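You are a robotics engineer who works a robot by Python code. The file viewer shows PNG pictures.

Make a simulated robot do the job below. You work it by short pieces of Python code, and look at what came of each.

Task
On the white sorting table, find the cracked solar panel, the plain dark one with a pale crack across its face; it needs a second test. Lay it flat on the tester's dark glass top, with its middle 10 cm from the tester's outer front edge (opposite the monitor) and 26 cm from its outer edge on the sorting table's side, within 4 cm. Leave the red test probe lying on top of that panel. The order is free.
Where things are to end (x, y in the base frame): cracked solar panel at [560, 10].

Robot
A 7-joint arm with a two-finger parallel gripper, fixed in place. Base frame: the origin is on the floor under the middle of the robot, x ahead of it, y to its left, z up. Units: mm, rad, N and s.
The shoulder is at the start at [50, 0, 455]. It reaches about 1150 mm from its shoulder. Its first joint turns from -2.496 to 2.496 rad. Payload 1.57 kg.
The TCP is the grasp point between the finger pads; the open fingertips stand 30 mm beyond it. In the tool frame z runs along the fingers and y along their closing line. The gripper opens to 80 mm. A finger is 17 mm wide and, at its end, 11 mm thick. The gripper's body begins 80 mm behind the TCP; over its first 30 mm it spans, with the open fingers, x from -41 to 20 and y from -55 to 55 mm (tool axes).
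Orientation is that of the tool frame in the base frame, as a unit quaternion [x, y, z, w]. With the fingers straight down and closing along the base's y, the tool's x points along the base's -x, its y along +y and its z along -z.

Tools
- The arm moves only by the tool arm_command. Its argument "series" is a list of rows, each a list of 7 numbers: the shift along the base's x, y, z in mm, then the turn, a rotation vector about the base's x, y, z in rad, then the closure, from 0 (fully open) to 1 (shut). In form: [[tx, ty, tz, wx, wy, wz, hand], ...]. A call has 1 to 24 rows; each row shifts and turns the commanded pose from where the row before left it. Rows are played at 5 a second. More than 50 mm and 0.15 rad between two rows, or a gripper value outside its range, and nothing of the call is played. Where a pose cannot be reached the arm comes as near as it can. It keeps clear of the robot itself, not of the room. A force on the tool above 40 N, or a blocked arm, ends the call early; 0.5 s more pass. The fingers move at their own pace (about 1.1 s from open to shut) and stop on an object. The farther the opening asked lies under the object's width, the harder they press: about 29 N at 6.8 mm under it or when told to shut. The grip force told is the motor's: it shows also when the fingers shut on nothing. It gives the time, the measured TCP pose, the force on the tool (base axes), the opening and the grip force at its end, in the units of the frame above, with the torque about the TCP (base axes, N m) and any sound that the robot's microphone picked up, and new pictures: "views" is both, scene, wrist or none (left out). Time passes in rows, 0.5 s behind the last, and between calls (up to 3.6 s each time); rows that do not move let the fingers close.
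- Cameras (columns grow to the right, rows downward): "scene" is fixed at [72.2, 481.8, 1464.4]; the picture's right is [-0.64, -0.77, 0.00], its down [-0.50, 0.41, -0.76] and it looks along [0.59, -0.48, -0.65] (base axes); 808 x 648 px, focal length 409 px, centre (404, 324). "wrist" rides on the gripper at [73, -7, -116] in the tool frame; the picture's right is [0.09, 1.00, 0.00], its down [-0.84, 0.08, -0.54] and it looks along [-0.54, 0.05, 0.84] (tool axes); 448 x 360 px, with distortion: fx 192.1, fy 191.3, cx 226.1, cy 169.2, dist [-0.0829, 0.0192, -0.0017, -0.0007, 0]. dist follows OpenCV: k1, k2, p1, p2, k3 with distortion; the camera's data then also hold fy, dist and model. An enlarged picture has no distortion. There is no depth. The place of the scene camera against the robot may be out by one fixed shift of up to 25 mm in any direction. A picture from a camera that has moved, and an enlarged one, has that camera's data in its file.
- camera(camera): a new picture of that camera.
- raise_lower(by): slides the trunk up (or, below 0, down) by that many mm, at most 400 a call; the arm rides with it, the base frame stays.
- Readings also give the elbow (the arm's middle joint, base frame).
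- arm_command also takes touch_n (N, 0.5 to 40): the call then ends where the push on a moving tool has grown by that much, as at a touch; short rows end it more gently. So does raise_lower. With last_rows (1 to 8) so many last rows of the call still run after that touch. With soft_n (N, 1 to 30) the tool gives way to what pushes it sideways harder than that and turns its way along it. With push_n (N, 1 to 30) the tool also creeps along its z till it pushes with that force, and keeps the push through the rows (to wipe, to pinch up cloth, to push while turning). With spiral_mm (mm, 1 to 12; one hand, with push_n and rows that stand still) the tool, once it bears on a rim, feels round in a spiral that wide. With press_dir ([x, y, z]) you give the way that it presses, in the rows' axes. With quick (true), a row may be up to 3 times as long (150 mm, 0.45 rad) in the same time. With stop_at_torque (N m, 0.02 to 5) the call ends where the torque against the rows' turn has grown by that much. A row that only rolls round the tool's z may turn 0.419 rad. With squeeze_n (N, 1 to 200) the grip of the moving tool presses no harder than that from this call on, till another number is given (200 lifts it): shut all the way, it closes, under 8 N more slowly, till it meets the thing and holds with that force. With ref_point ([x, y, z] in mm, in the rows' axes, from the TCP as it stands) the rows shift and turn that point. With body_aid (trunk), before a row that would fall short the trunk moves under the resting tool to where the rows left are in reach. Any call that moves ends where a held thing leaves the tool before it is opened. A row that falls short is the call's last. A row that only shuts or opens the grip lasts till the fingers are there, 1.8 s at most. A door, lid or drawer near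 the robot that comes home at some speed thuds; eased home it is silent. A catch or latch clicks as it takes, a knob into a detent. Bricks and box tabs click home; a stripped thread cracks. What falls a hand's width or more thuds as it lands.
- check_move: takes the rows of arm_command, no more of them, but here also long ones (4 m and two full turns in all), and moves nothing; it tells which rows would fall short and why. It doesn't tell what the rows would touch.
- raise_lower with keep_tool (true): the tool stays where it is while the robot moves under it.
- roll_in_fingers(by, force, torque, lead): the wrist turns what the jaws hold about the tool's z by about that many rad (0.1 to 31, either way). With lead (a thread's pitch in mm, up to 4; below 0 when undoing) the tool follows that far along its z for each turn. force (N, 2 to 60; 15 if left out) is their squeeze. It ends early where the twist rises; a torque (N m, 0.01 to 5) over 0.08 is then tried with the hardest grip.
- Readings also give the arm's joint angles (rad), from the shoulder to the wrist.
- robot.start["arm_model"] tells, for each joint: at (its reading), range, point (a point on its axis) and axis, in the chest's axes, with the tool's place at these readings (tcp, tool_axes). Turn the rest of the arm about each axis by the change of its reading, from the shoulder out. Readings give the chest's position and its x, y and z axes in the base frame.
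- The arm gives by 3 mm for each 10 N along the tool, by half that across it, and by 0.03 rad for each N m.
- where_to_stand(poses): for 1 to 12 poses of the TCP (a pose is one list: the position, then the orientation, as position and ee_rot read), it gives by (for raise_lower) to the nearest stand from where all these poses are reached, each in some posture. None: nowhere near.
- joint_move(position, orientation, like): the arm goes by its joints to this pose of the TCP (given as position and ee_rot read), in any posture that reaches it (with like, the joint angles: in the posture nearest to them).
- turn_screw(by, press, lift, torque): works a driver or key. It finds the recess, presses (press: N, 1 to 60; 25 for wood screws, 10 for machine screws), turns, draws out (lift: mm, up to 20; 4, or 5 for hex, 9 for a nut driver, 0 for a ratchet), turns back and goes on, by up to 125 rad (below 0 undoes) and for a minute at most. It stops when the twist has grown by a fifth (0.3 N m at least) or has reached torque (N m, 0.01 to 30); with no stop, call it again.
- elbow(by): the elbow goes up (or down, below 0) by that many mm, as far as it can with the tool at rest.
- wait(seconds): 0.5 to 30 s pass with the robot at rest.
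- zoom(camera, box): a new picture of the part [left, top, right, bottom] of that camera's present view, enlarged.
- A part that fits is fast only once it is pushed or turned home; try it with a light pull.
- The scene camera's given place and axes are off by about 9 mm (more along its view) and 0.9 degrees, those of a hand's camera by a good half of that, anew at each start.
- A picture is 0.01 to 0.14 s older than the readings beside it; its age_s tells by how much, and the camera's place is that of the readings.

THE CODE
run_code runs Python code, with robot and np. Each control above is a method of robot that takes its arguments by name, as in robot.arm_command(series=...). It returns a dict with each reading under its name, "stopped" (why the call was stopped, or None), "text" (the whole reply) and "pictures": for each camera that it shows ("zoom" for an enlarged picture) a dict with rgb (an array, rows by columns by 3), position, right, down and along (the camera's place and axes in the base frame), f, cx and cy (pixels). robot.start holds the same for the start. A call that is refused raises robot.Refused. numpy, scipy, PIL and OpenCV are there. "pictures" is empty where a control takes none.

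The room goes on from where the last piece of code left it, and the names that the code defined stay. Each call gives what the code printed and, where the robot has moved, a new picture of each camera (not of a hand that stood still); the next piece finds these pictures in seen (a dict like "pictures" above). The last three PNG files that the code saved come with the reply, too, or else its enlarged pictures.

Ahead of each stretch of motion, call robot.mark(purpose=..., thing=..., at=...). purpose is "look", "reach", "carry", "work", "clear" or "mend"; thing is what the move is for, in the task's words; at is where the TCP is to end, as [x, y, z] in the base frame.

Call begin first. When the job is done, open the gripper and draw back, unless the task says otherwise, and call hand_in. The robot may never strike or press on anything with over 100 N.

Request:
begin()

```text
The code runs in /workdir/runs/start0.
t: 0.0
position: [496.4, -191.6, 736.7]
ee_rot: [0.001, 1.0, 0.0, 0.0]
force: [0.8, 0.4, 0.8]
ft_torque: [0.03, 0.02, 0.0]
gripper_width: 79.7
finger_force: 0.1
joint angles: [0.353, 0.101, 0.033, 0.281, -0.065, 0.571, -0.38]
elbow: [272.8, -103.2, 1023.8]
trunk travel left (down, up): [-175.0, 35.0]
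chest position: [0.6, 0.5, 540.2]
chest axes: [[1.0, 0.0, -0.0013], [0.0, 1.0, -0.0001], [0.0013, 0.0001, 1.0]]
at 0 s; pictures: scene, wrist
```

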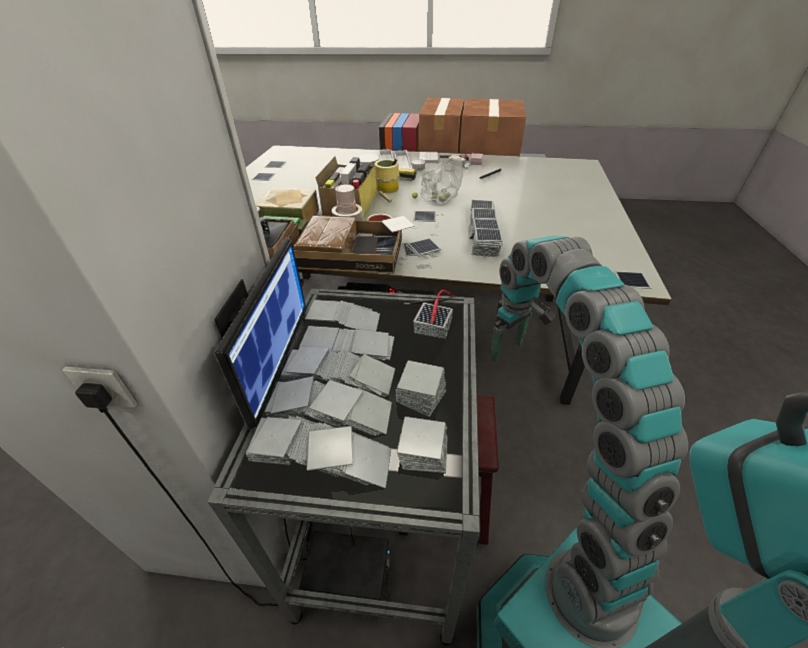

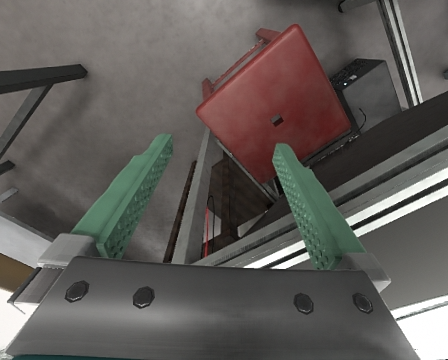

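```python
print(robot.start.keys())
for k,v in robot.start.items():
    if k!='pictures': print(k,v)
for k,v in robot.start['pictures'].items():
    print(k,{a:b for a,b in v.items() if a!='rgb'})
from PIL import Image
def z(box,name,cam='scene'):
    r=robot.zoom(camera=cam,box=box)
    p=r['pictures']['zoom']
    Image.fromarray(p['rgb']).save(name)
    print(name,p['rgb'].shape,{a:b for a,b in p.items() if a!='rgb'})
    return p
p1=z([560,220,700,332],'a.png')
p2=z([380,260,520,372],'b.png')
p3=z([380,180,520,292],'c.png')
```

```text
dict_keys(['stopped', 'text', 't', 'position', 'ee_rot', 'force', 'ft_torque', 'gripper_width', 'finger_force', 'joint angles', 'elbow', 'trunk travel left (down, up)', 'chest position', 'chest axes', 'pictures', 'arm_model'])
stopped None
text t: 0.0
position: [496.4, -191.6, 736.7]
ee_rot: [0.001, 1.0, 0.0, 0.0]
force: [0.8, 0.4, 0.8]
ft_torque: [0.03, 0.02, 0.0]
gripper_width: 79.7
finger_force: 0.1
joint angles: [0.353, 0.101, 0.033, 0.281, -0.065, 0.571, -0.38]
elbow: [272.8, -103.2, 1023.8]
trunk travel left (down, up): [-175.0, 35.0]
chest position: [0.6, 0.5, 540.2]
chest axes: [[1.0, 0.0, -0.0013], [0.0, 1.0, -0.0001], [0.0013, 0.0001, 1.0]]
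t 0.0
position [496.4, -191.6, 736.7]
ee_rot [0.001, 1.0, 0.0, 0.0]
force [0.8, 0.4, 0.8]
ft_torque [0.03, 0.02, 0.0]
gripper_width 79.7
finger_force 0.1
joint angles [0.353, 0.101, 0.033, 0.281, -0.065, 0.571, -0.38]
elbow [272.8, -103.2, 1023.8]
trunk travel left (down, up) [-175.0, 35.0]
chest position [0.6, 0.5, 540.2]
chest axes [[1.0, 0.0, -0.0013], [0.0, 1.0, -0.0001], [0.0013, 0.0001, 1.0]]
arm_model {'at': [0.35168, 0.10105, 0.03351, 0.281, -0.0644, 0.57107, -0.38101], 'range': [[-2.46091, 2.46091], [-0.41888, 0.64577], [-0.62832, 0.62832], [-0.29671, 0.64577], [-2.86234, 2.86234], [-0.68068, 0.68068], [-3.00197, 3.00197]], 'point': [[49.4, -0.1, -84.7], [69.5, -7.6, 142.5], [108.8, -24.6, 279.9], [273.0, -102.8, 484.6], [339.1, -129.3, 494.9], [494.2, -191.3, 413.6], [494.3, -191.3, 353.6]], 'axis': [[0.0013, 0.0001, -1.0], [1.0337, 2.8163, 0.0017], [1.7928, -0.6576, -0.5946], [1.4497, 3.7191, 0.2575], [0.9187, -0.368, 0.1433], [1.1153, 2.785, 0.0021], [0.0016, 0.0001, -1.0]], 'slides': [False, False, False, False, False, False, False], 'tcp': [494.5, -191.3, 198.6], 'tool_axes': [[-1.0, -0.0001, -0.0016], [-0.0001, 1.0, 0.0001], [0.0016, 0.0001, -1.0]]}
scene {'position': array([  72.2,  481.8, 1464.4]), 'right': array([-0.636 , -0.7717,  0.    ]), 'down': array([-0.5021,  0.4138, -0.7594]), 'along': array([ 0.586 , -0.4829, -0.6507]), 'f': 408.9, 'cx': 404.0, 'cy': 324.0, 'age_s': 0.072}
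wrist {'position': array([ 423.1, -199.3,  852.2]), 'right': array([-9.450e-02,  9.955e-01,  9.000e-04]), 'down': array([0.8367, 0.0789, 0.542 ]), 'along': array([ 0.5395,  0.052 , -0.8403]), 'f': 192.1, 'cx': 226.1, 'cy': 169.2, 'fy': 191.3, 'dist': array([-0.0829,  0.0192, -0.0017, -0.0007,  0.    ]), 'model': 'radial', 'age_s': 0.021}
a.png (648, 808, 3) {'position': array([  72.2,  481.8, 1464.4]), 'right': array([-0.636 , -0.7717,  0.    ]), 'down': array([-0.5021,  0.4138, -0.7594]), 'along': array([ 0.586 , -0.4829, -0.6507]), 'f': 2359.7, 'cx': -900.3, 'cy': 601.0, 'age_s': 0.072}
b.png (648, 808, 3) {'position': array([  72.2,  481.8, 1464.4]), 'right': array([-0.636 , -0.7717,  0.    ]), 'down': array([-0.5021,  0.4138, -0.7594]), 'along': array([ 0.586 , -0.4829, -0.6507]), 'f': 2359.7, 'cx': 138.5, 'cy': 370.2, 'age_s': 0.072}
c.png (648, 808, 3) {'position': array([  72.2,  481.8, 1464.4]), 'right': array([-0.636 , -0.7717,  0.    ]), 'down': array([-0.5021,  0.4138, -0.7594]), 'along': array([ 0.586 , -0.4829, -0.6507]), 'f': 2359.7, 'cx': 138.5, 'cy': 831.9, 'age_s': 0.072}
at 0 s; pictures: a.png, b.png, c.png
```

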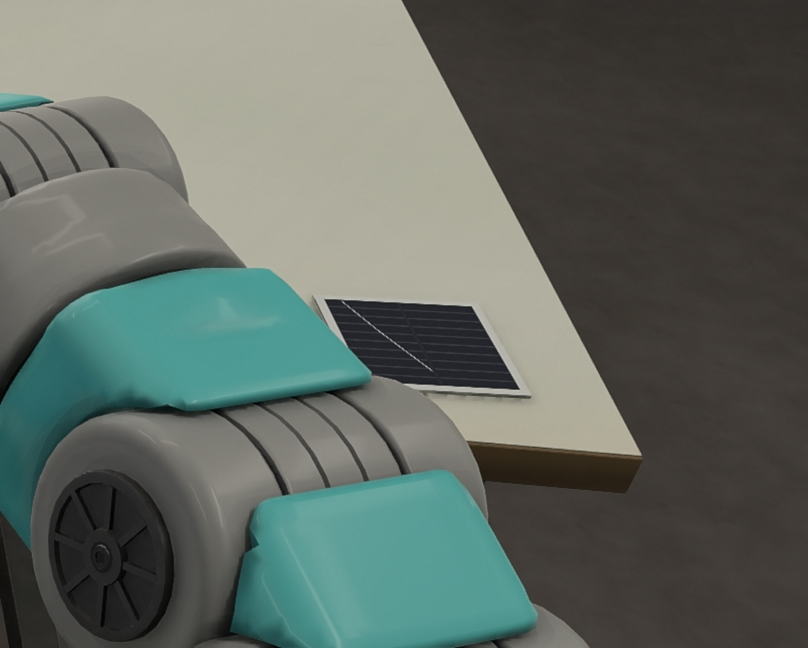

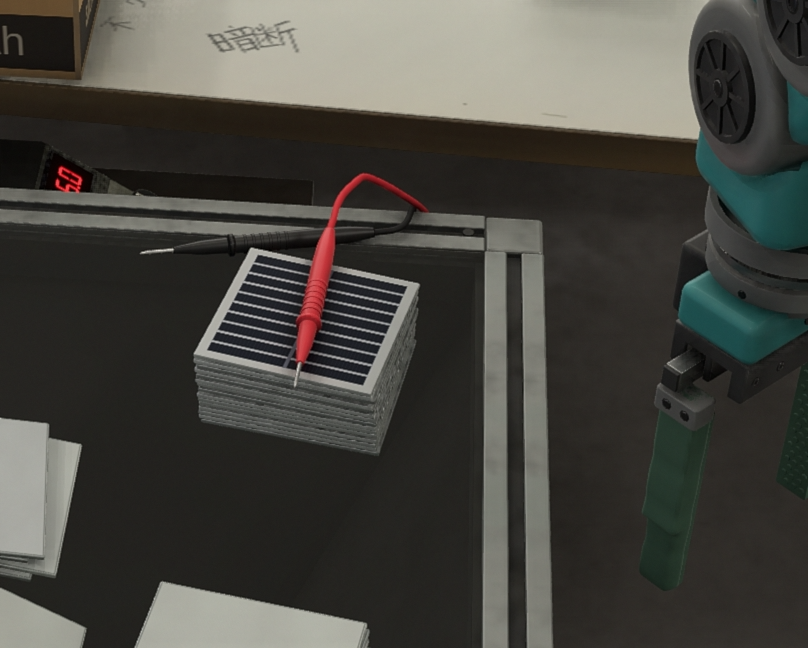

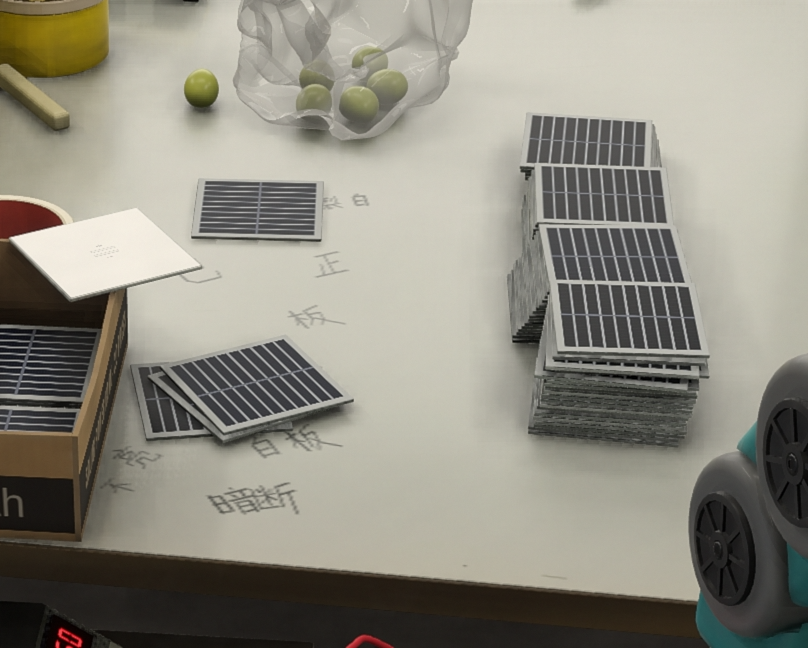

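```python
p4=z([190,270,520,535],'a.png')
p5=z([600,255,680,319],'b.png')
p6=z([400,275,480,339],'c.png')
W0=robot.start['pictures']['wrist']; S0=robot.start['pictures']['scene']
```

```text
a.png (648, 808, 3) {'position': array([  72.2,  481.8, 1464.4]), 'right': array([-0.636 , -0.7717,  0.    ]), 'down': array([-0.5021,  0.4138, -0.7594]), 'along': array([ 0.586 , -0.4829, -0.6507]), 'f': 999.8, 'cx': 523.8, 'cy': 132.0, 'age_s': 0.072}
b.png (648, 808, 3) {'position': array([  72.2,  481.8, 1464.4]), 'right': array([-0.636 , -0.7717,  0.    ]), 'down': array([-0.5021,  0.4138, -0.7594]), 'along': array([ 0.586 , -0.4829, -0.6507]), 'f': 4129.6, 'cx': -1979.6, 'cy': 697.7, 'age_s': 0.072}
c.png (648, 808, 3) {'position': array([  72.2,  481.8, 1464.4]), 'right': array([-0.636 , -0.7717,  0.    ]), 'down': array([-0.5021,  0.4138, -0.7594]), 'along': array([ 0.586 , -0.4829, -0.6507]), 'f': 4129.6, 'cx': 40.4, 'cy': 495.7, 'age_s': 0.072}
at 0 s; pictures: a.png, b.png, c.png
```

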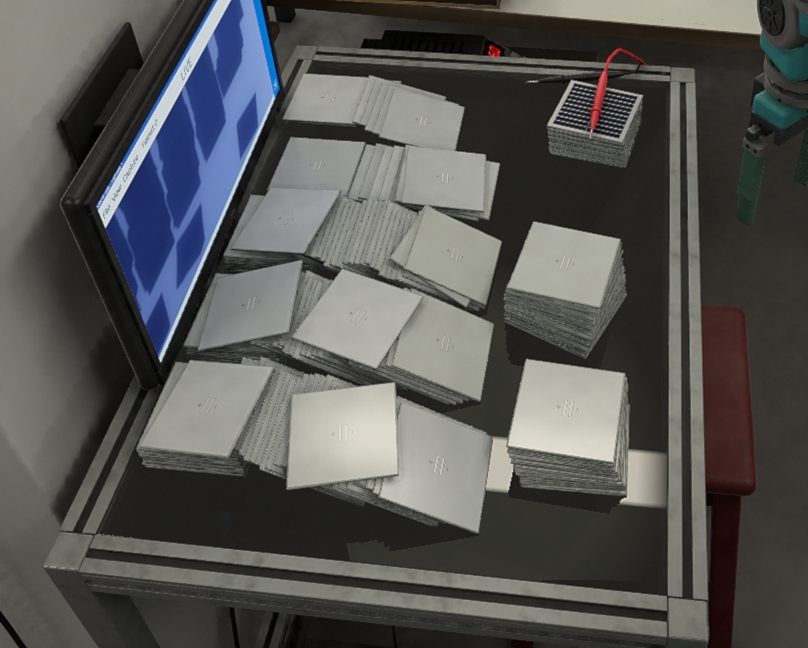

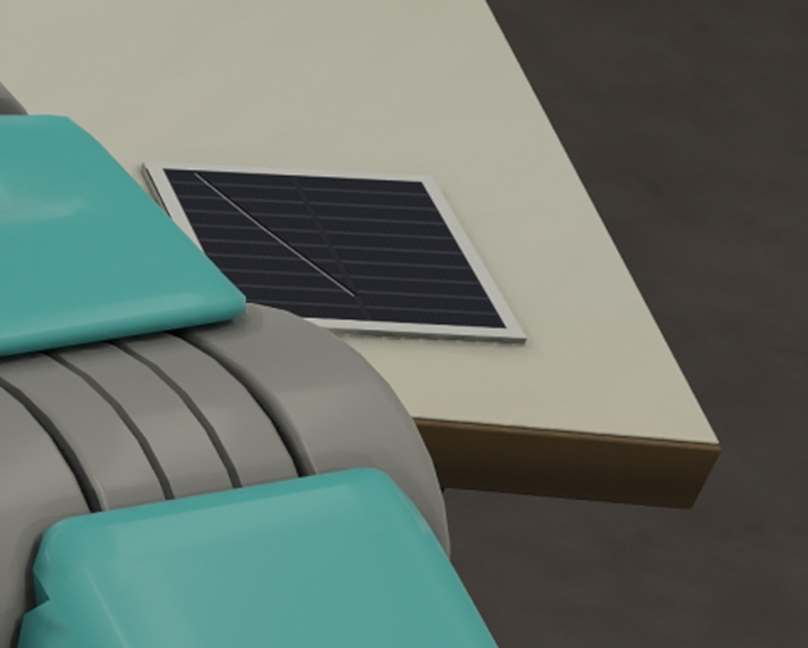

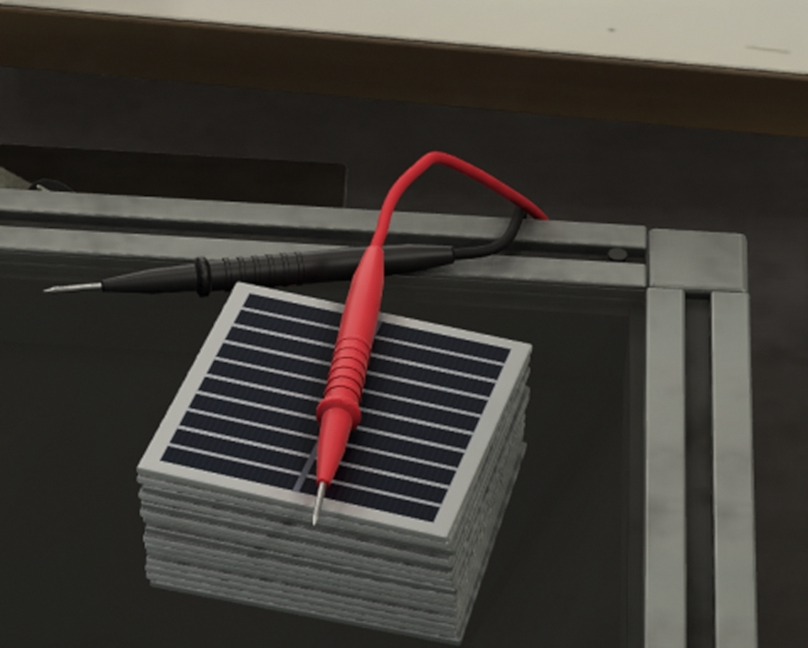

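```python
p7=z([0,0,448,360],'a.png','wrist')
p8=z([380,380,560,524],'b.png')
p9=z([230,130,400,266],'c.png')
```

```text
a.png (358, 448, 3) {'position': array([ 423.1, -199.3,  852.2]), 'right': array([-9.450e-02,  9.955e-01,  9.000e-04]), 'down': array([0.8367, 0.0789, 0.542 ]), 'along': array([ 0.5395,  0.052 , -0.8403]), 'f': 174.0, 'cx': 225.2, 'cy': 167.3, 'age_s': 0.021}
b.png (648, 808, 3) {'position': array([  72.2,  481.8, 1464.4]), 'right': array([-0.636 , -0.7717,  0.    ]), 'down': array([-0.5021,  0.4138, -0.7594]), 'along': array([ 0.586 , -0.4829, -0.6507]), 'f': 1835.4, 'cx': 107.7, 'cy': -250.6, 'age_s': 0.072}
c.png (648, 808, 3) {'position': array([  72.2,  481.8, 1464.4]), 'right': array([-0.636 , -0.7717,  0.    ]), 'down': array([-0.5021,  0.4138, -0.7594]), 'along': array([ 0.586 , -0.4829, -0.6507]), 'f': 1943.3, 'cx': 827.0, 'cy': 922.9, 'age_s': 0.072}
at 0 s; pictures: a.png, b.png, c.png
```

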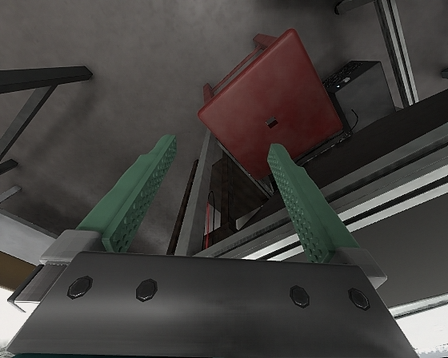

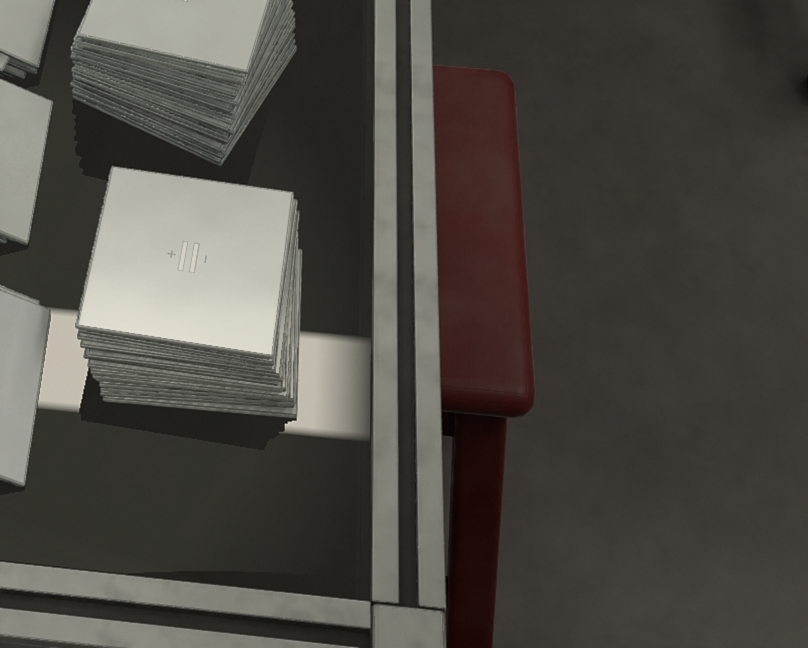

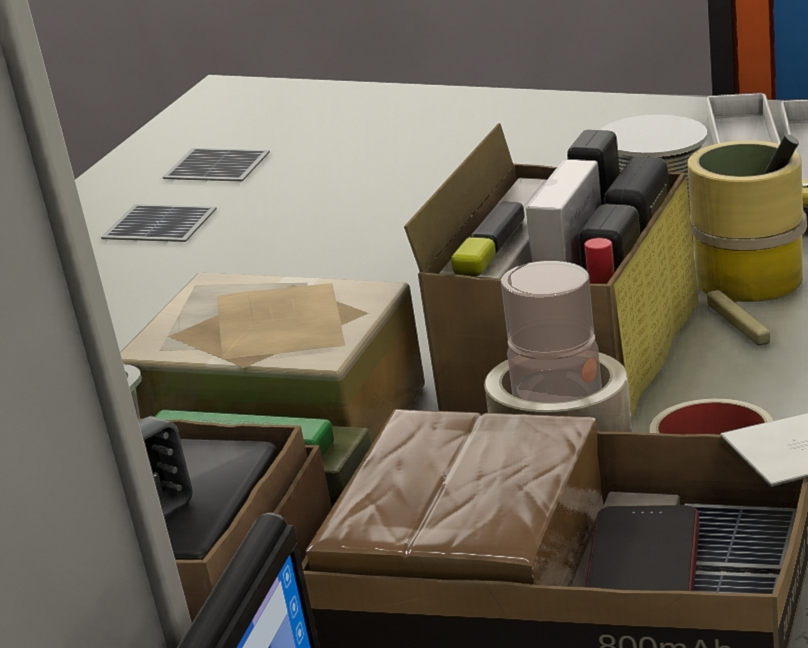

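```python
import cv2
def ray(p,u,v):
    if 'dist' in p and p.get('dist') is not None:
        K=np.array([[p['f'],0,p['cx']],[0,p['fy'],p['cy']],[0,0,1]])
        x,y=cv2.undistortPointsIter(np.array([[[u,v]]],float),K,np.array(p['dist']),None,None,(3,100,1e-9))[0,0]
    else:
        x=(u-p['cx'])/p['f']; y=(v-p['cy'])/p['f']
    d=p['right']*x+p['down']*y+p['along']
    return np.array(p['position']),d/np.linalg.norm(d)
def hit(p,u,v,zz):
    o,d=ray(p,u,v); return o+d*(zz-o[2])/d[2]
def proj(p,X):
    d=np.array(X)-p['position']
    x=d@p['right']/(d@p['along']); y=d@p['down']/(d@p['along'])
    if p.get('dist') is not None:
        k1,k2,p1_,p2_,k3=p['dist']; r2=x*x+y*y; s=1+k1*r2+k2*r2*r2
        x,y=x*s+2*p1_*x*y+p2_*(r2+2*x*x), y*s+p1_*(r2+2*y*y)+2*p2_*x*y
        return np.array([p['f']*x+p['cx'],p['fy']*y+p['cy']])
    return np.array([p['f']*x+p['cx'],p['f']*y+p['cy']])
def tri(*obs):
    A=np.zeros((3,3));b=np.zeros(3);R=[]
    for p,u,v in obs:
        o,d=ray(p,u,v);M=np.eye(3)-np.outer(d,d);A+=M;b+=M@o;R.append((o,M))
    X=np.linalg.solve(A,b)
    return X,[float(np.linalg.norm(M@(X-o))) for o,M in R]
np.set_printoptions(precision=1,suppress=True)
for zz in [650,700,720,750,780,800]:
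    A=hit(p4,694,68,zz);B=hit(p4,708,644,zz);C=hit(p4,297,46,zz);D=hit(p4,45,567,zz)
    e1=(B-A)/np.linalg.norm(B-A); e2=(C-A)/np.linalg.norm(C-A)
    print(zz,A,B,C,D,np.linalg.norm(B-A),np.linalg.norm(C-A),e1@e2,'goal',A+260*e1+100*e2)
for zz in [650,700,720,750,780,800]:
    P=[hit(p5,*q,zz) for q in [(143,163),(430,177),(525,338)]]
    print(zz,P,np.linalg.norm(P[1]-P[0]),np.linalg.norm(P[2]-P[1]),'table corner',hit(p5,718,443,zz),hit(p5,415,418,zz))
for zz in [700,750,780,800,830]:
    P=[hit(p6,*q,zz) for q in [(238,283),(531,345),(447,538),(137,467)]]
    print(zz,P,[round(np.linalg.norm(P[i]-P[i-1])) for i in range(4)])
print(hit(S0,447,641,0),hit(S0,292,620,0),hit(S0,566,403,0))
print(proj(S0,[496.4,-191.6+45,706.7]),proj(S0,[496.4,-191.6-45,706.7]))
```

```text
650 [ 761.9 -384.9  650. ] [238.  158.1 650. ] [1148.3    4.   650. ] [630.1 537.2 650. ] 754.5059168815129 548.2277282120759 0.021226762972809003 goal [ 651.8 -126.8  650. ]
700 [ 719.5 -331.7  700. ] [227.9 178.  700. ] [1082.2   33.3  700. ] [595.9 533.8 700. ] 708.1831076427167 514.5693460772482 0.021226762972809024 goal [609.5 -73.6 700. ]
720 [ 702.6 -310.4  720. ] [223.8 186.  720. ] [1055.8   45.1  720. ] [582.2 532.4 720. ] 689.6539839471982 501.105993223317 0.021226762972809572 goal [592.6 -52.3 720. ]
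750 [ 677.2 -278.5  750. ] [217.7 197.9 750. ] [1016.1   62.7  750. ] [561.6 530.4 750. ] 661.8602984039205 480.9109639424202 0.02122676297280925 goal [567.2 -20.4 750. ]
780 [ 651.8 -246.6  780. ] [211.6 209.8 780. ] [976.5  80.3 780. ] [541.1 528.3 780. ] 634.0666128606427 460.71593466152376 0.02122676297280892 goal [541.8  11.5 780. ]
800 [ 634.8 -225.3  800. ] [207.5 217.7 800. ] [950.1  92.  800. ] [527.4 527.  800. ] 615.5374891651243 447.2525818075925 0.021226762972808955 goal [524.8  32.8 800. ]
650 [array([ 550.1, -894. ,  650. ]), array([ 480.5, -964.2,  650. ]), array([ 412.1, -893.3,  650. ])] 98.88707796551832 98.52972426177865 table corner [ 344.  -883.7  650. ] [ 413.6 -820.7  650. ]
700 [array([ 520.7, -809.5,  700. ]), array([ 455.4, -875.5,  700. ]), array([ 391.3, -808.8,  700. ])] 92.81591649906949 92.4805024873571 table corner [ 327.3 -799.9  700. ] [ 392.6 -740.7  700. ]
720 [array([ 509. , -775.7,  720. ]), array([ 445.4, -839.9,  720. ]), array([ 382.9, -775.1,  720. ])] 90.38745191248994 90.06081377758859 table corner [ 320.6 -766.4  720. ] [ 384.3 -708.7  720. ]
750 [array([ 491.4, -725. ,  750. ]), array([ 430.3, -786.7,  750. ]), array([ 370.4, -724.4,  750. ])] 86.74475503262093 86.43128071293566 table corner [ 310.6 -716.1  750. ] [ 371.7 -660.7  750. ]
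780 [array([ 473.8, -674.4,  780. ]), array([ 415.3, -733.4,  780. ]), array([ 357.9, -673.8,  780. ])] 83.10205815275144 82.80174764828263 table corner [ 300.6 -665.8  780. ] [ 359.1 -612.8  780. ]
800 [array([ 462. , -640.6,  800. ]), array([ 405.3, -697.9,  800. ]), array([ 349.5, -640. ,  800. ])] 80.67359356617193 80.3820589385141 table corner [ 293.9 -632.2  800. ] [ 350.7 -580.8  800. ]
700 [array([ 798.9, -194.6,  700. ]), array([ 721. , -241.7,  700. ]), array([ 673.8, -162.1,  700. ]), array([ 752.7, -114.9,  700. ])] [92, 91, 93, 92]
750 [array([ 751.4, -150.3,  750. ]), array([ 678.6, -194.4,  750. ]), array([ 634.4, -119.9,  750. ]), array([708.2, -75.9, 750. ])] [86, 85, 87, 86]
780 [array([ 722.9, -123.8,  780. ]), array([ 653.1, -166. ,  780. ]), array([610.8, -94.7, 780. ]), array([681.5, -52.5, 780. ])] [82, 82, 83, 82]
800 [array([ 703.8, -106.1,  800. ]), array([ 636.1, -147.1,  800. ]), array([595.1, -77.8, 800. ]), array([663.7, -36.8, 800. ])] [80, 79, 80, 80]
830 [array([675.3, -79.5, 830. ]), array([ 610.7, -118.7,  830. ]), array([571.5, -52.6, 830. ]), array([637. , -13.4, 830. ])] [76, 76, 77, 76]
[225.6 194.4   0. ] [556.2 516.    0. ] [ 507.5 -819.7    0. ]
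[488.2 364.1] [510.9 348.5]
at 0 s; pictures: none, as the robot has not moved
```

```python
from scipy.spatial.transform import Rotation as Rot, Slerp
np.set_printoptions(precision=3,suppress=True)
def Rside(yaw,tilt,s):
    # fingers point along yaw, tilted down by tilt (deg); s=+1: tool y up
    y_,t=np.radians(yaw),np.radians(tilt)
    h=np.array([np.cos(y_),np.sin(y_),0]);up=np.array([0,0,1.])
    zt=h*np.cos(t)-up*np.sin(t); yt=s*(h*np.sin(t)+up*np.cos(t))
    return Rot.from_matrix(np.c_[np.cross(yt,zt),yt,zt])
def Rdown(yaw):
    return Rot.from_euler('z',yaw,degrees=True)*Rot.from_quat([0,1,0,0])
for s in (1,-1):
  for name,P,R in [('pinch',[370,-625,770],Rside(-48,0,s)),('drag',[410,-670,750],Rside(-48,20,s)),('place15',[530,-20,795],Rside(45,15,s)),('place45',[520,-30,810],Rside(45,45,s)),('place0_15',[520,10,795],Rside(10,15,s))]:
    r=robot.where_to_stand(poses=[list(P)+list(R.as_quat())]); print(s,name,r['text'], 'cam side',R.apply([1,0,0]))
for name,P,R in [('top',[420,-690,800],Rdown(-48)),('probe',[660,-100,845],Rdown(-58)),('goal',[560,10,805],Rdown(-58))]:
    r=robot.where_to_stand(poses=[list(P)+list(R.as_quat())]); print(name,r['text'])
def wcam(P,R):
    R0=Rot.from_quat(robot.start['ee_rot']);P0=np.array(robot.start['position'])
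    D=R*R0.inv(); w=dict(W0)
    w['position']=np.array(P)+D.apply(W0['position']-P0)
    for k in('right','down','along'): w[k]=D.apply(W0[k])
    return w
for P in ([496,-192,930],[490,-230,930],[480,-260,950]):
    w=wcam(P,Rdown(0))
    print(P,[proj(w,X).round() for X in ([690,-92,815],[623,-133,815],[583,-65,815],[650,-25,815],[660,-257,770],[560,10,770])])
```

```text
1 pinch by: 0.0 cam side [0.743 0.669 0.   ]
1 drag by: 0.0 cam side [ 0.743  0.669 -0.   ]
1 place15 by: 0.0 cam side [-0.707  0.707  0.   ]
1 place45 by: 0.0 cam side [-0.707  0.707 -0.   ]
1 place0_15 by: -100.0 cam side [-0.174  0.985  0.   ]
-1 pinch by: 0.0 cam side [-0.743 -0.669  0.   ]
-1 drag by: 0.0 cam side [-0.743 -0.669  0.   ]
-1 place15 by: 0.0 cam side [ 0.707 -0.707 -0.   ]
-1 place45 by: 0.0 cam side [ 0.707 -0.707  0.   ]
-1 place0_15 by: -100.0 cam side [ 0.174 -0.985  0.   ]
top by: None
probe by: None
goal by: 0.0
[496, -192, 930] [array([271., 228.]), array([256., 199.]), array([304., 182.]), array([314., 215.]), array([183., 193.]), array([341., 159.])]
[490, -230, 930] [array([290., 231.]), array([278., 203.]), array([326., 187.]), array([332., 218.]), array([203., 197.]), array([359., 164.])]
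[480, -260, 950] [array([300., 227.]), array([290., 201.]), array([335., 186.]), array([340., 215.]), array([219., 195.]), array([365., 164.])]
at 0 s; pictures: scene, wrist
```

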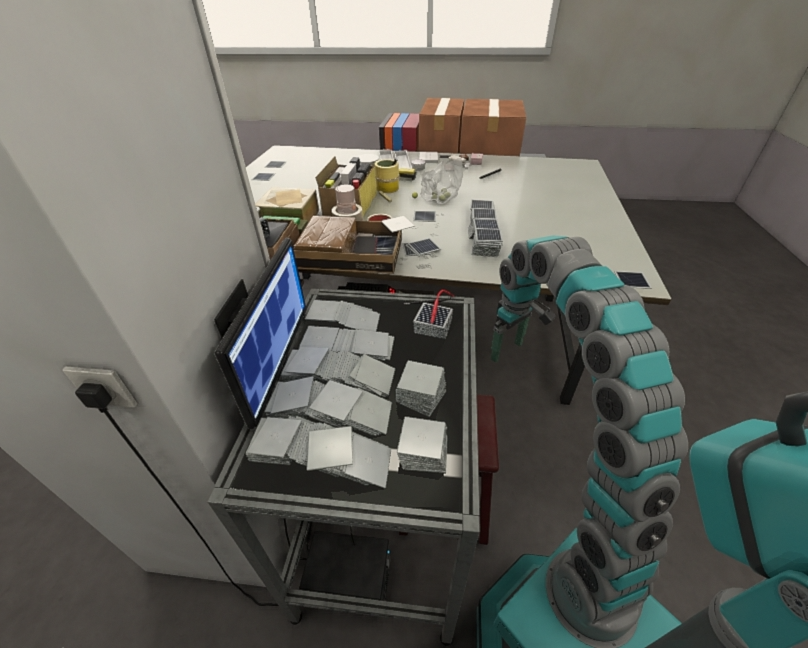

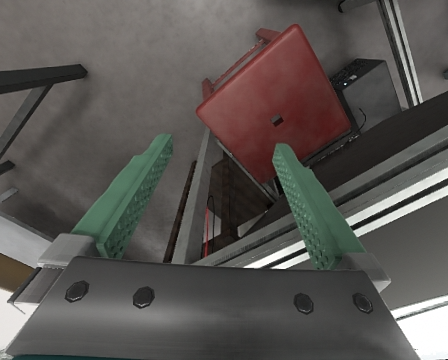

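```python
AM=robot.start['arm_model']
q0=np.array(AM['at']);QR=np.array(AM['range']);PT=np.array(AM['point']);AX=np.array(AM['axis'])
CH=np.array(robot.start['chest position']);CA=np.array(robot.start['chest axes']).T
TC0=np.array(AM['tcp']);RT0=np.array(AM['tool_axes']).T
def fk(q,dz=0,allp=False):
    R=np.eye(3);t=np.zeros(3);pts=[]
    for i in range(7):
        pts.append(R@PT[i]+t)
        Ri=Rot.from_rotvec(AX[i]*(q[i]-q0[i])).as_matrix()
        t=R@(PT[i]-Ri@PT[i])+t;R=R@Ri
    P=CA@(R@TC0+t)+CH+[0,0,dz];RR=Rot.from_matrix(CA@R@RT0)
    if allp: return P,RR,np.array([CA@p+CH+[0,0,dz] for p in pts])
    return P,RR
from scipy.optimize import least_squares
def ik(P,R,qi,dz=0,w=0.5):
    qi=np.clip(qi,QR[:,0]+1e-4,QR[:,1]-1e-4)
    sc=np.linalg.norm(AX,axis=1)
    def f(q):
        p,r=fk(q,dz);return np.r_[p-P,300*(r*R.inv()).as_rotvec(),w*sc*(q-qi)]
    s=least_squares(f,qi,bounds=(QR[:,0],QR[:,1]))
    return s.x,np.linalg.norm(s.fun[:6])
for s in (1,-1):
  for t in (0,20,40,50,60,70,80):
    P=np.array([400,-660,790.]);R=Rside(-48,t,s)
    qi=q0.copy();qi[0]=1.0;qi[6]=0.0+ (-1.57 if s==1 else 1.57)
    best=min([ik(P,R,np.r_[qi[:6],a]) for a in(-1.57,1.57)],key=lambda x:x[1])
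    print(s,t,best[0],round(best[1],1))
def Rtilt(yaw,tilt):
    # fingers tilted below horizontal by tilt, along yaw; closing line level; camera on the robot's side/below
    return Rot.from_euler('z',yaw,degrees=True)*Rot.from_euler('y',-(90-tilt),degrees=True)*Rot.from_quat([0,1,0,0])
print(Rtilt(0,60).as_matrix())
for yaw in(-58,-30,0):
  for t in(90,80,70,60):
    print(yaw,t,ik(np.array([650,-90,845.]),Rtilt(yaw,t),q0))
for P in ([496,-192,800],[496,-192,850],[496,-192,900]):
    print(P,ik(np.array(P,float),Rtilt(0,90),q0))
```

```text
1 0 [ 0.933  0.205  0.115  0.305 -0.78  -0.108  2.132] 0.0
1 20 [0.798 0.163 0.359 0.215 0.115 0.194 0.778] 0.0
1 40 [1.04  0.205 0.102 0.139 0.146 0.38  1.175] 0.0
1 50 [1.091 0.254 0.046 0.029 0.149 0.532 1.287] 0.0
1 60 [ 1.098  0.285  0.027 -0.038  0.124  0.629  1.336] 24.4
1 70 [ 1.087  0.283  0.02  -0.039  0.078  0.668  1.339] 53.8
1 80 [ 1.081  0.273  0.011 -0.015  0.035  0.681  1.334] 84.0
-1 0 [ 0.933  0.205  0.115  0.305 -0.779 -0.108 -1.01 ] 0.0
-1 20 [ 0.797  0.163  0.359  0.215  0.114  0.194 -2.363] 0.0
-1 40 [ 1.04   0.205  0.101  0.139  0.146  0.38  -1.967] 0.0
-1 50 [ 1.091  0.254  0.046  0.029  0.149  0.532 -1.854] 0.0
-1 60 [ 1.098  0.285  0.027 -0.038  0.124  0.629 -1.806] 24.4
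-1 70 [ 1.087  0.283  0.02  -0.039  0.078  0.668 -1.803] 53.8
-1 80 [ 1.08   0.273  0.011 -0.015  0.035  0.681 -1.808] 84.0
[[-0.866  0.     0.5  ]
 [ 0.     1.     0.   ]
 [-0.5    0.    -0.866]]
-58 90 (array([ 0.132,  0.159,  0.007,  0.119, -0.016,  0.681,  0.865]), np.float64(61.23976653097918))
-58 80 (array([ 0.041,  0.164,  0.012,  0.103, -0.194,  0.681,  0.847]), np.float64(36.20033928536038))
-58 70 (array([-0.042,  0.174,  0.013,  0.085, -0.367,  0.681,  0.829]), np.float64(10.705971612110668))
-58 60 (array([ 0.068,  0.158, -0.088,  0.12 , -0.307,  0.631,  0.906]), np.float64(0.002410426813968118))
-30 90 (array([ 0.132,  0.159,  0.007,  0.119, -0.016,  0.681,  0.376]), np.float64(61.24373811309637))
-30 80 (array([ 0.088,  0.164,  0.009,  0.096, -0.102,  0.681,  0.367]), np.float64(26.019272612309056))
-30 70 (array([ 0.107,  0.156, -0.022,  0.104, -0.116,  0.646,  0.384]), np.float64(0.003189936806723906))
-30 60 (array([ 0.148,  0.115, -0.072,  0.181, -0.087,  0.532,  0.433]), np.float64(0.001161252178338473))
0 90 (array([ 0.132,  0.159,  0.007,  0.119, -0.016,  0.681, -0.147]), np.float64(61.24092575983464))
0 80 (array([ 0.149,  0.164,  0.006,  0.094,  0.018,  0.681, -0.145]), np.float64(23.92380765339771))
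0 70 (array([ 0.157,  0.148,  0.011,  0.115,  0.04 ,  0.631, -0.15 ]), np.float64(0.002821896464895708))
0 60 (array([ 0.172,  0.107,  0.014,  0.194,  0.068,  0.51 , -0.173]), np.float64(0.0005566141385804908))
[496, -192, 800] (array([ 0.352,  0.093,  0.03 ,  0.23 , -0.062,  0.648, -0.391]), np.float64(0.0007345438763272674))
[496, -192, 850] (array([ 0.393,  0.081,  0.005,  0.205, -0.011,  0.681, -0.401]), np.float64(14.741241537176563))
[496, -192, 900] (array([ 0.393,  0.06 ,  0.005,  0.202, -0.011,  0.681, -0.401]), np.float64(44.9488063313165))
at 0 s; pictures: none, as the robot has not moved
```

```python
from scipy.interpolate import PchipInterpolator
ST=dict(robot.start)
def cur(): return np.array(ST['position'],float),Rot.from_quat(ST['ee_rot'])
def show(r):
    for k in('t','position','ee_rot','force','ft_torque','gripper_width','finger_force','joint angles','stopped','trunk travel left (down, up)'):
        if k in r: print(k,r[k],end=' | ')
    print()
def plan(wps,g0,step=40,ang=0.12,start=None,ease=True):
    # wps: list of (P,R,grip); smooth path through them
    P0,R0=start or cur()
    Ps=[P0]+[np.array(w[0],float) for w in wps];Rs=[R0]+[w[1] for w in wps];G=[g0]+[w[2] for w in wps]
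    s=[0]
    for i in range(1,len(Ps)):
        s.append(s[-1]+max(np.linalg.norm(Ps[i]-Ps[i-1])/step,(Rs[i]*Rs[i-1].inv()).magnitude()/ang,1e-3))
    s=np.array(s);fp=PchipInterpolator(s,np.array(Ps));fr=Slerp(s,Rot.concatenate(Rs))
    n=max(1,int(np.ceil(s[-1])))
    while True:
        w=np.ones(n)
        if ease and n>=4: w[0]=w[-1]=0.5
        u=np.r_[0,np.cumsum(w)]/w.sum()*s[-1];u[-1]=s[-1]
        rows=[list(fp(b)-fp(a))+list((fr(b)*fr(a).inv()).as_rotvec())+[float(np.interp(b,s,G))] for a,b in zip(u[:-1],u[1:])]
        A=np.array(rows)
        if np.linalg.norm(A[:,:3],axis=1).max()<=min(49,step*1.15) and np.linalg.norm(A[:,3:6],axis=1).max()<=min(.148,ang*1.15): break
        n+=1
    return [[float(x) for x in r] for r in rows]
def go(rows,**k):
    global ST
    k.setdefault('views','both')
    r=robot.arm_command(series=rows,**k);ST=r;show(r);return r
def simik(rows,start=None,q=None,dz=0):
    P,R=start or cur();q=np.array(ST['joint angles']) if q is None else q
    for r in rows:
        P=P+r[:3];R=Rot.from_rotvec(r[3:6])*R
        q,e=ik(P,R,q,dz);print(P.round(),q,round(e,1))
    return (P,R),q
rows=plan([([375,-490,875],Rside(-48,35,-1),0)],0)
print(len(rows));e,q=simik(rows)
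print(robot.check_move(series=rows)['text'])
w=wcam(*e);print(w['position'],[proj(w,X).round() for X in([480,-691,770],[420,-751,770],[362,-690,770],[304,-683,770],[500,-505,770])])
# later legs
r2=plan([([365,-630,770],Rside(-48,0,-1),0)],0,start=e);e2,q2=simik(r2,e,q)
r3=plan([([350,-590,830],Rside(-45,0,-1),0),([480,-250,850],Rside(0,5,-1),0),([530,-20,800],Rside(45,15,-1),0)],0,start=e2);e3,q3=simik(r3,e2,q2)
```

```text
10
[ 490. -208.  744.] [ 0.368  0.094  0.031  0.285 -0.099  0.56  -0.434] 0.0
[ 476. -241.  760.] [ 0.399  0.078  0.029  0.294 -0.165  0.535 -0.543] 0.0
[ 463. -274.  775.] [ 0.432  0.064  0.031  0.304 -0.227  0.505 -0.65 ] 0.0
[ 449. -308.  790.] [ 0.468  0.05   0.04   0.314 -0.286  0.471 -0.758] 0.0
[ 436. -341.  806.] [ 0.506  0.038  0.054  0.323 -0.343  0.434 -0.867] 0.0
[ 422. -374.  821.] [ 0.546  0.028  0.077  0.33  -0.397  0.396 -0.981] 0.0
[ 409. -407.  837.] [ 0.585  0.02   0.109  0.334 -0.449  0.358 -1.105] 0.0
[ 395. -440.  852.] [ 0.62   0.014  0.152  0.333 -0.496  0.324 -1.246] 0.0
[ 382. -473.  867.] [ 0.646  0.01   0.21   0.324 -0.535  0.296 -1.418] 0.0
[ 375. -490.  875.] [ 0.652  0.008  0.245  0.316 -0.549  0.286 -1.521] 0.0
every row is in reach
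[ 260.243 -472.071  947.676] [array([205.,  59.]), array([207.,  -5.]), array([243., -17.]), array([281., -83.]), array([242., 167.])]
[ 374. -504.  864.] [ 0.674  0.014  0.259  0.328 -0.57   0.244 -1.521] 0.0
[ 372. -532.  844.] [ 0.717  0.033  0.289  0.345 -0.606  0.163 -1.536] 0.0
[ 370. -560.  822.] [ 0.736  0.056  0.335  0.35  -0.648  0.091 -1.582] 0.0
[ 368. -588.  802.] [ 0.693  0.071  0.418  0.344 -0.815  0.034 -1.571] 0.0
[ 366. -616.  780.] [ 0.673  0.104  0.45   0.336 -1.003 -0.036 -1.426] 0.0
[ 365. -630.  770.] [ 0.664  0.125  0.46   0.326 -1.064 -0.07  -1.368] 0.0
[ 359. -620.  790.] [ 0.684  0.107  0.451  0.337 -1.067 -0.061 -1.365] 0.0
[ 351. -599.  825.] [ 0.713  0.075  0.434  0.356 -1.065 -0.044 -1.356] 0.0
[ 351. -573.  833.] [ 0.73   0.056  0.432  0.381 -1.108 -0.046 -1.326] 0.0
[ 358. -543.  837.] [ 0.735  0.041  0.429  0.406 -1.173 -0.05  -1.27 ] 0.0
[ 370. -508.  841.] [ 0.727  0.026  0.425  0.429 -1.203 -0.053 -1.243] 0.0
[ 386. -471.  843.] [ 0.706  0.013  0.419  0.449 -1.21  -0.054 -1.233] 0.0
[ 404. -432.  846.] [ 0.67   0.     0.414  0.466 -1.201 -0.055 -1.234] 0.0
[ 422. -392.  847.] [ 0.622 -0.01   0.407  0.48  -1.183 -0.054 -1.24 ] 0.0
[ 441. -352.  849.] [ 0.565 -0.019  0.4    0.491 -1.165 -0.054 -1.244] 0.0
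[ 458. -312.  850.] [ 0.502 -0.026  0.394  0.5   -1.153 -0.053 -1.24 ] 0.0
[ 473. -274.  850.] [ 0.438 -0.033  0.388  0.508 -1.156 -0.053 -1.224] 0.0
[ 483. -239.  850.] [ 0.377 -0.038  0.382  0.517 -1.209 -0.055 -1.164] 0.0
[ 492. -204.  847.] [ 0.319 -0.038  0.367  0.528 -1.318 -0.065 -1.052] 0.0
[ 501. -170.  842.] [ 0.264 -0.033  0.352  0.537 -1.409 -0.079 -0.964] 0.0
[ 509. -136.  835.] [ 0.21  -0.025  0.339  0.544 -1.486 -0.095 -0.898] 0.0
[ 516. -102.  827.] [ 0.156 -0.015  0.327  0.548 -1.556 -0.112 -0.846] 0.0
[522. -69. 817.] [ 0.101 -0.002  0.317  0.55  -1.621 -0.13  -0.805] 0.0
[528. -36. 806.] [ 0.046  0.012  0.308  0.55  -1.684 -0.147 -0.77 ] 0.0
[530. -20. 800.] [ 0.018  0.02   0.304  0.549 -1.715 -0.156 -0.753] 0.0
at 0 s; pictures: scene, wrist
```

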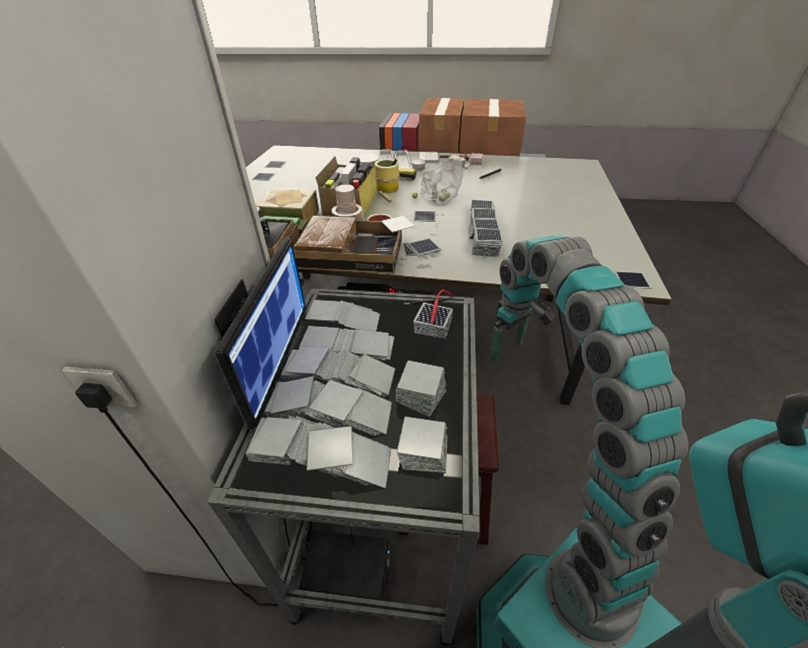

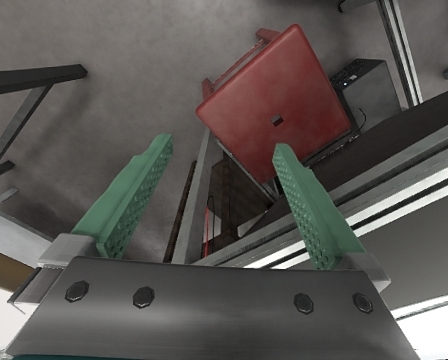

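```python
rows=plan([([440,-340,815],Slerp([0,1],Rot.concatenate([cur()[1],Rside(-48,35,-1)]))(0.4),0.4),([345,-575,860],Rside(-48,35,-1),1.0)],0)
print(len(rows),robot.check_move(series=rows)['text'])
robot.mark(purpose='reach',thing='cracked solar panel',at=[345,-575,860])
r=go(rows)
W1=r['pictures']['wrist'];S1=r['pictures']['scene'];ST1=r
print({a:b for a,b in W1.items() if a!='rgb'})
Image.fromarray(W1['rgb']).resize((1344,1080),Image.BICUBIC).save('a.png')
p10=z([560,210,700,322],'b.png')
```

```text
11 every row is in reach
t 3.4 | position [345.5, -573.6, 860.6] | ee_rot [-0.32, 0.828, -0.43, 0.165] | force [0.6, 0.3, -0.3] | ft_torque [-0.01, 0.02, -0.02] | gripper_width 0.1 | finger_force 23.1 | joint angles [0.658, 0.017, 0.368, 0.316, -0.719, 0.262, -1.613] | stopped None | trunk travel left (down, up) [-175.0, 35.0] | 
{'position': array([ 229.7, -555. ,  933.9]), 'right': array([-0.456,  0.362, -0.813]), 'down': array([0.293, 0.924, 0.247]), 'along': array([ 0.84 , -0.125, -0.527]), 'f': 192.1, 'cx': 226.1, 'cy': 169.2, 'fy': 191.3, 'dist': array([-0.083,  0.019, -0.002, -0.001,  0.   ]), 'model': 'radial', 'age_s': 0.033}
b.png (648, 808, 3) {'position': array([  72.2,  481.8, 1464.4]), 'right': array([-0.636, -0.772,  0.   ]), 'down': array([-0.502,  0.414, -0.759]), 'along': array([ 0.586, -0.483, -0.651]), 'f': 2359.7, 'cx': -900.3, 'cy': 658.7, 'age_s': 0.084}
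at 3 s; pictures: scene, wrist, a.png, b.png
```

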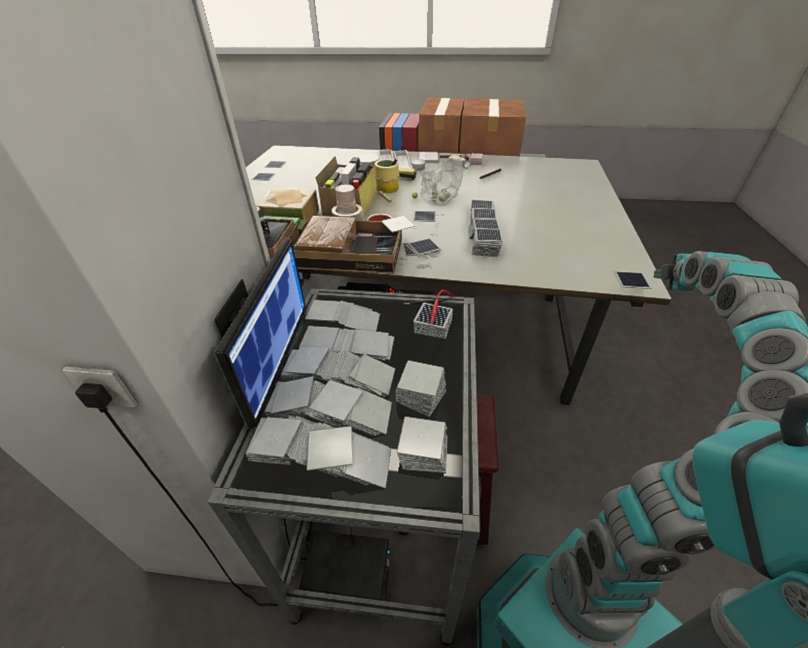

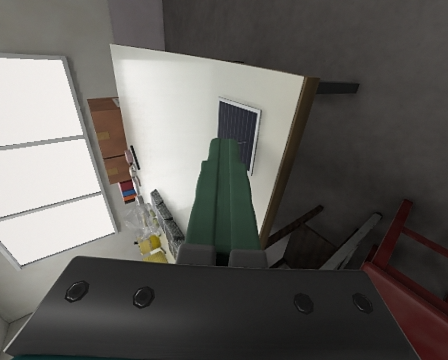

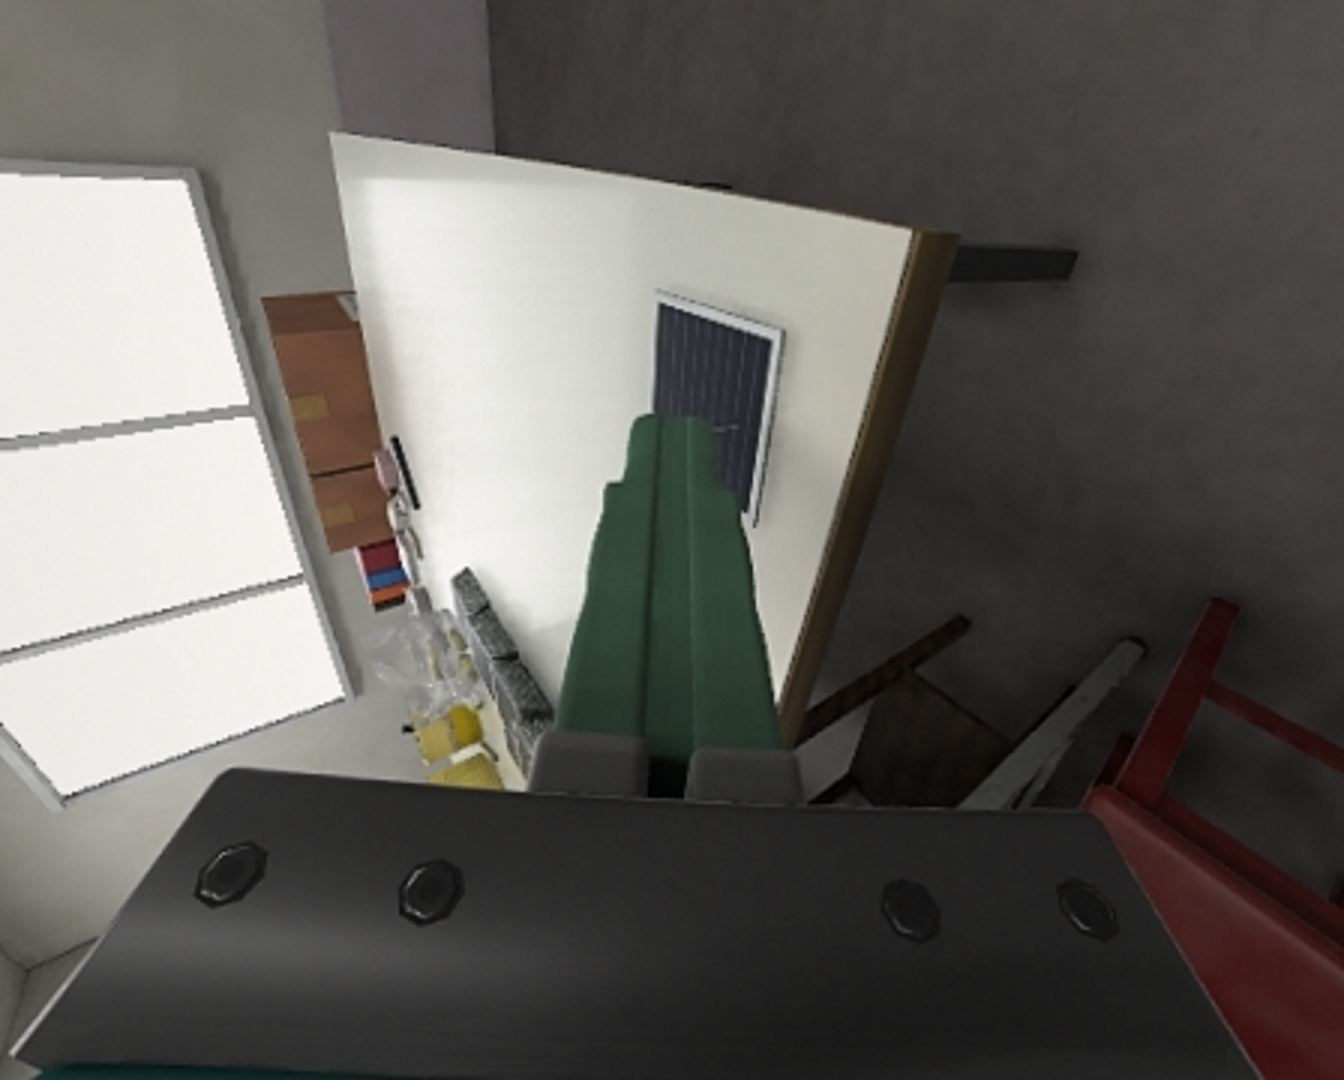

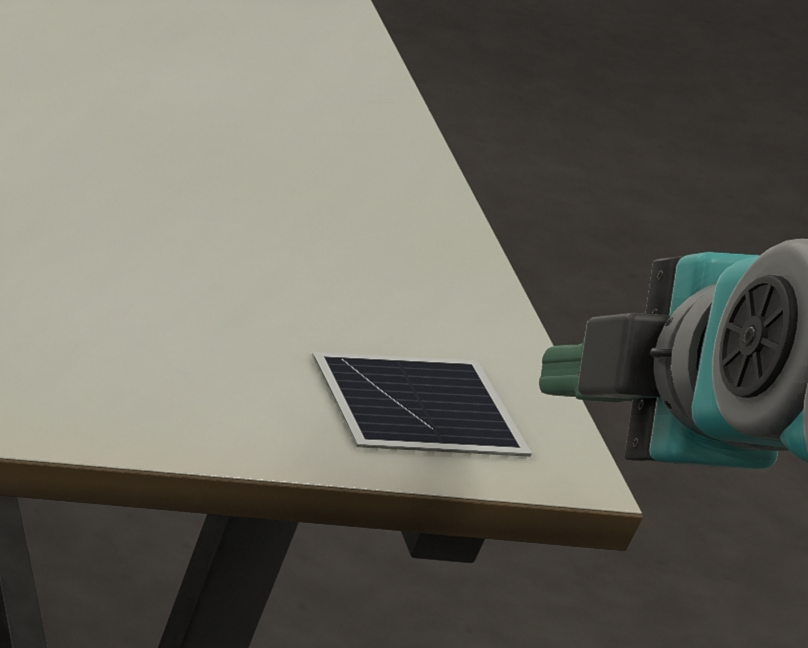

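```python
w1=z([200,60,340,200],'a.png','wrist')
p11=z([605,250,685,314],'b.png')
print(tri((W1,912/3,230/3),(p10,640,513)))
print(tri((W1,783/3,329/3),(p10,530,453)))
print(tri((W1,657/3,291/3),(p10,478,361)))
print(tri((W1,754/3,524/3),(p10,357,444)))
print(tri((W1,331/3,132/3),(S1,598,160)))
P,R=cur()
for v in ([-8.5,0,30],[8.5,0,30],[-8.5,11,30],[-8.5,-11,30]):
    print(v,proj(p11,P+R.apply(v)),proj(w1,P+R.apply(v)))
```

```text
a.png (358, 448, 3) {'position': array([ 229.7, -555. ,  933.9]), 'right': array([-0.456,  0.362, -0.813]), 'down': array([0.293, 0.924, 0.247]), 'along': array([ 0.84 , -0.125, -0.527]), 'f': 467.3, 'cx': 110.5, 'cy': 280.2, 'age_s': 0.033}
b.png (648, 808, 3) {'position': array([  72.2,  481.8, 1464.4]), 'right': array([-0.636, -0.772,  0.   ]), 'down': array([-0.502,  0.414, -0.759]), 'along': array([ 0.586, -0.483, -0.651]), 'f': 4129.6, 'cx': -2030.1, 'cy': 748.2, 'age_s': 0.084}
(array([ 289.631, -606.905,  815.152]), [0.37983134235182753, 0.37983134235192306])
(array([ 341.091, -613.143,  812.738]), [3.5887223728382796, 3.588722372838271])
(array([ 392.389, -662.52 ,  813.136]), [6.981448628529714, 6.981448628529661])
(array([ 399.448, -567.266,  804.913]), [4.938786398453324, 4.9387863984533])
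(array([  967.499, -1363.274,   810.523]), [24.73232056003223, 24.73232056003248])
[-8.5, 0, 30] [371.412 299.174] [108.234 250.919]
[8.5, 0, 30] [439.213 304.346] [112.772 207.4  ]
[-8.5, 11, 30] [365.632 340.786] [138.586 253.388]
[-8.5, -11, 30] [377.204 257.478] [ 77.675 248.434]
at 3 s; pictures: a.png, b.png
```

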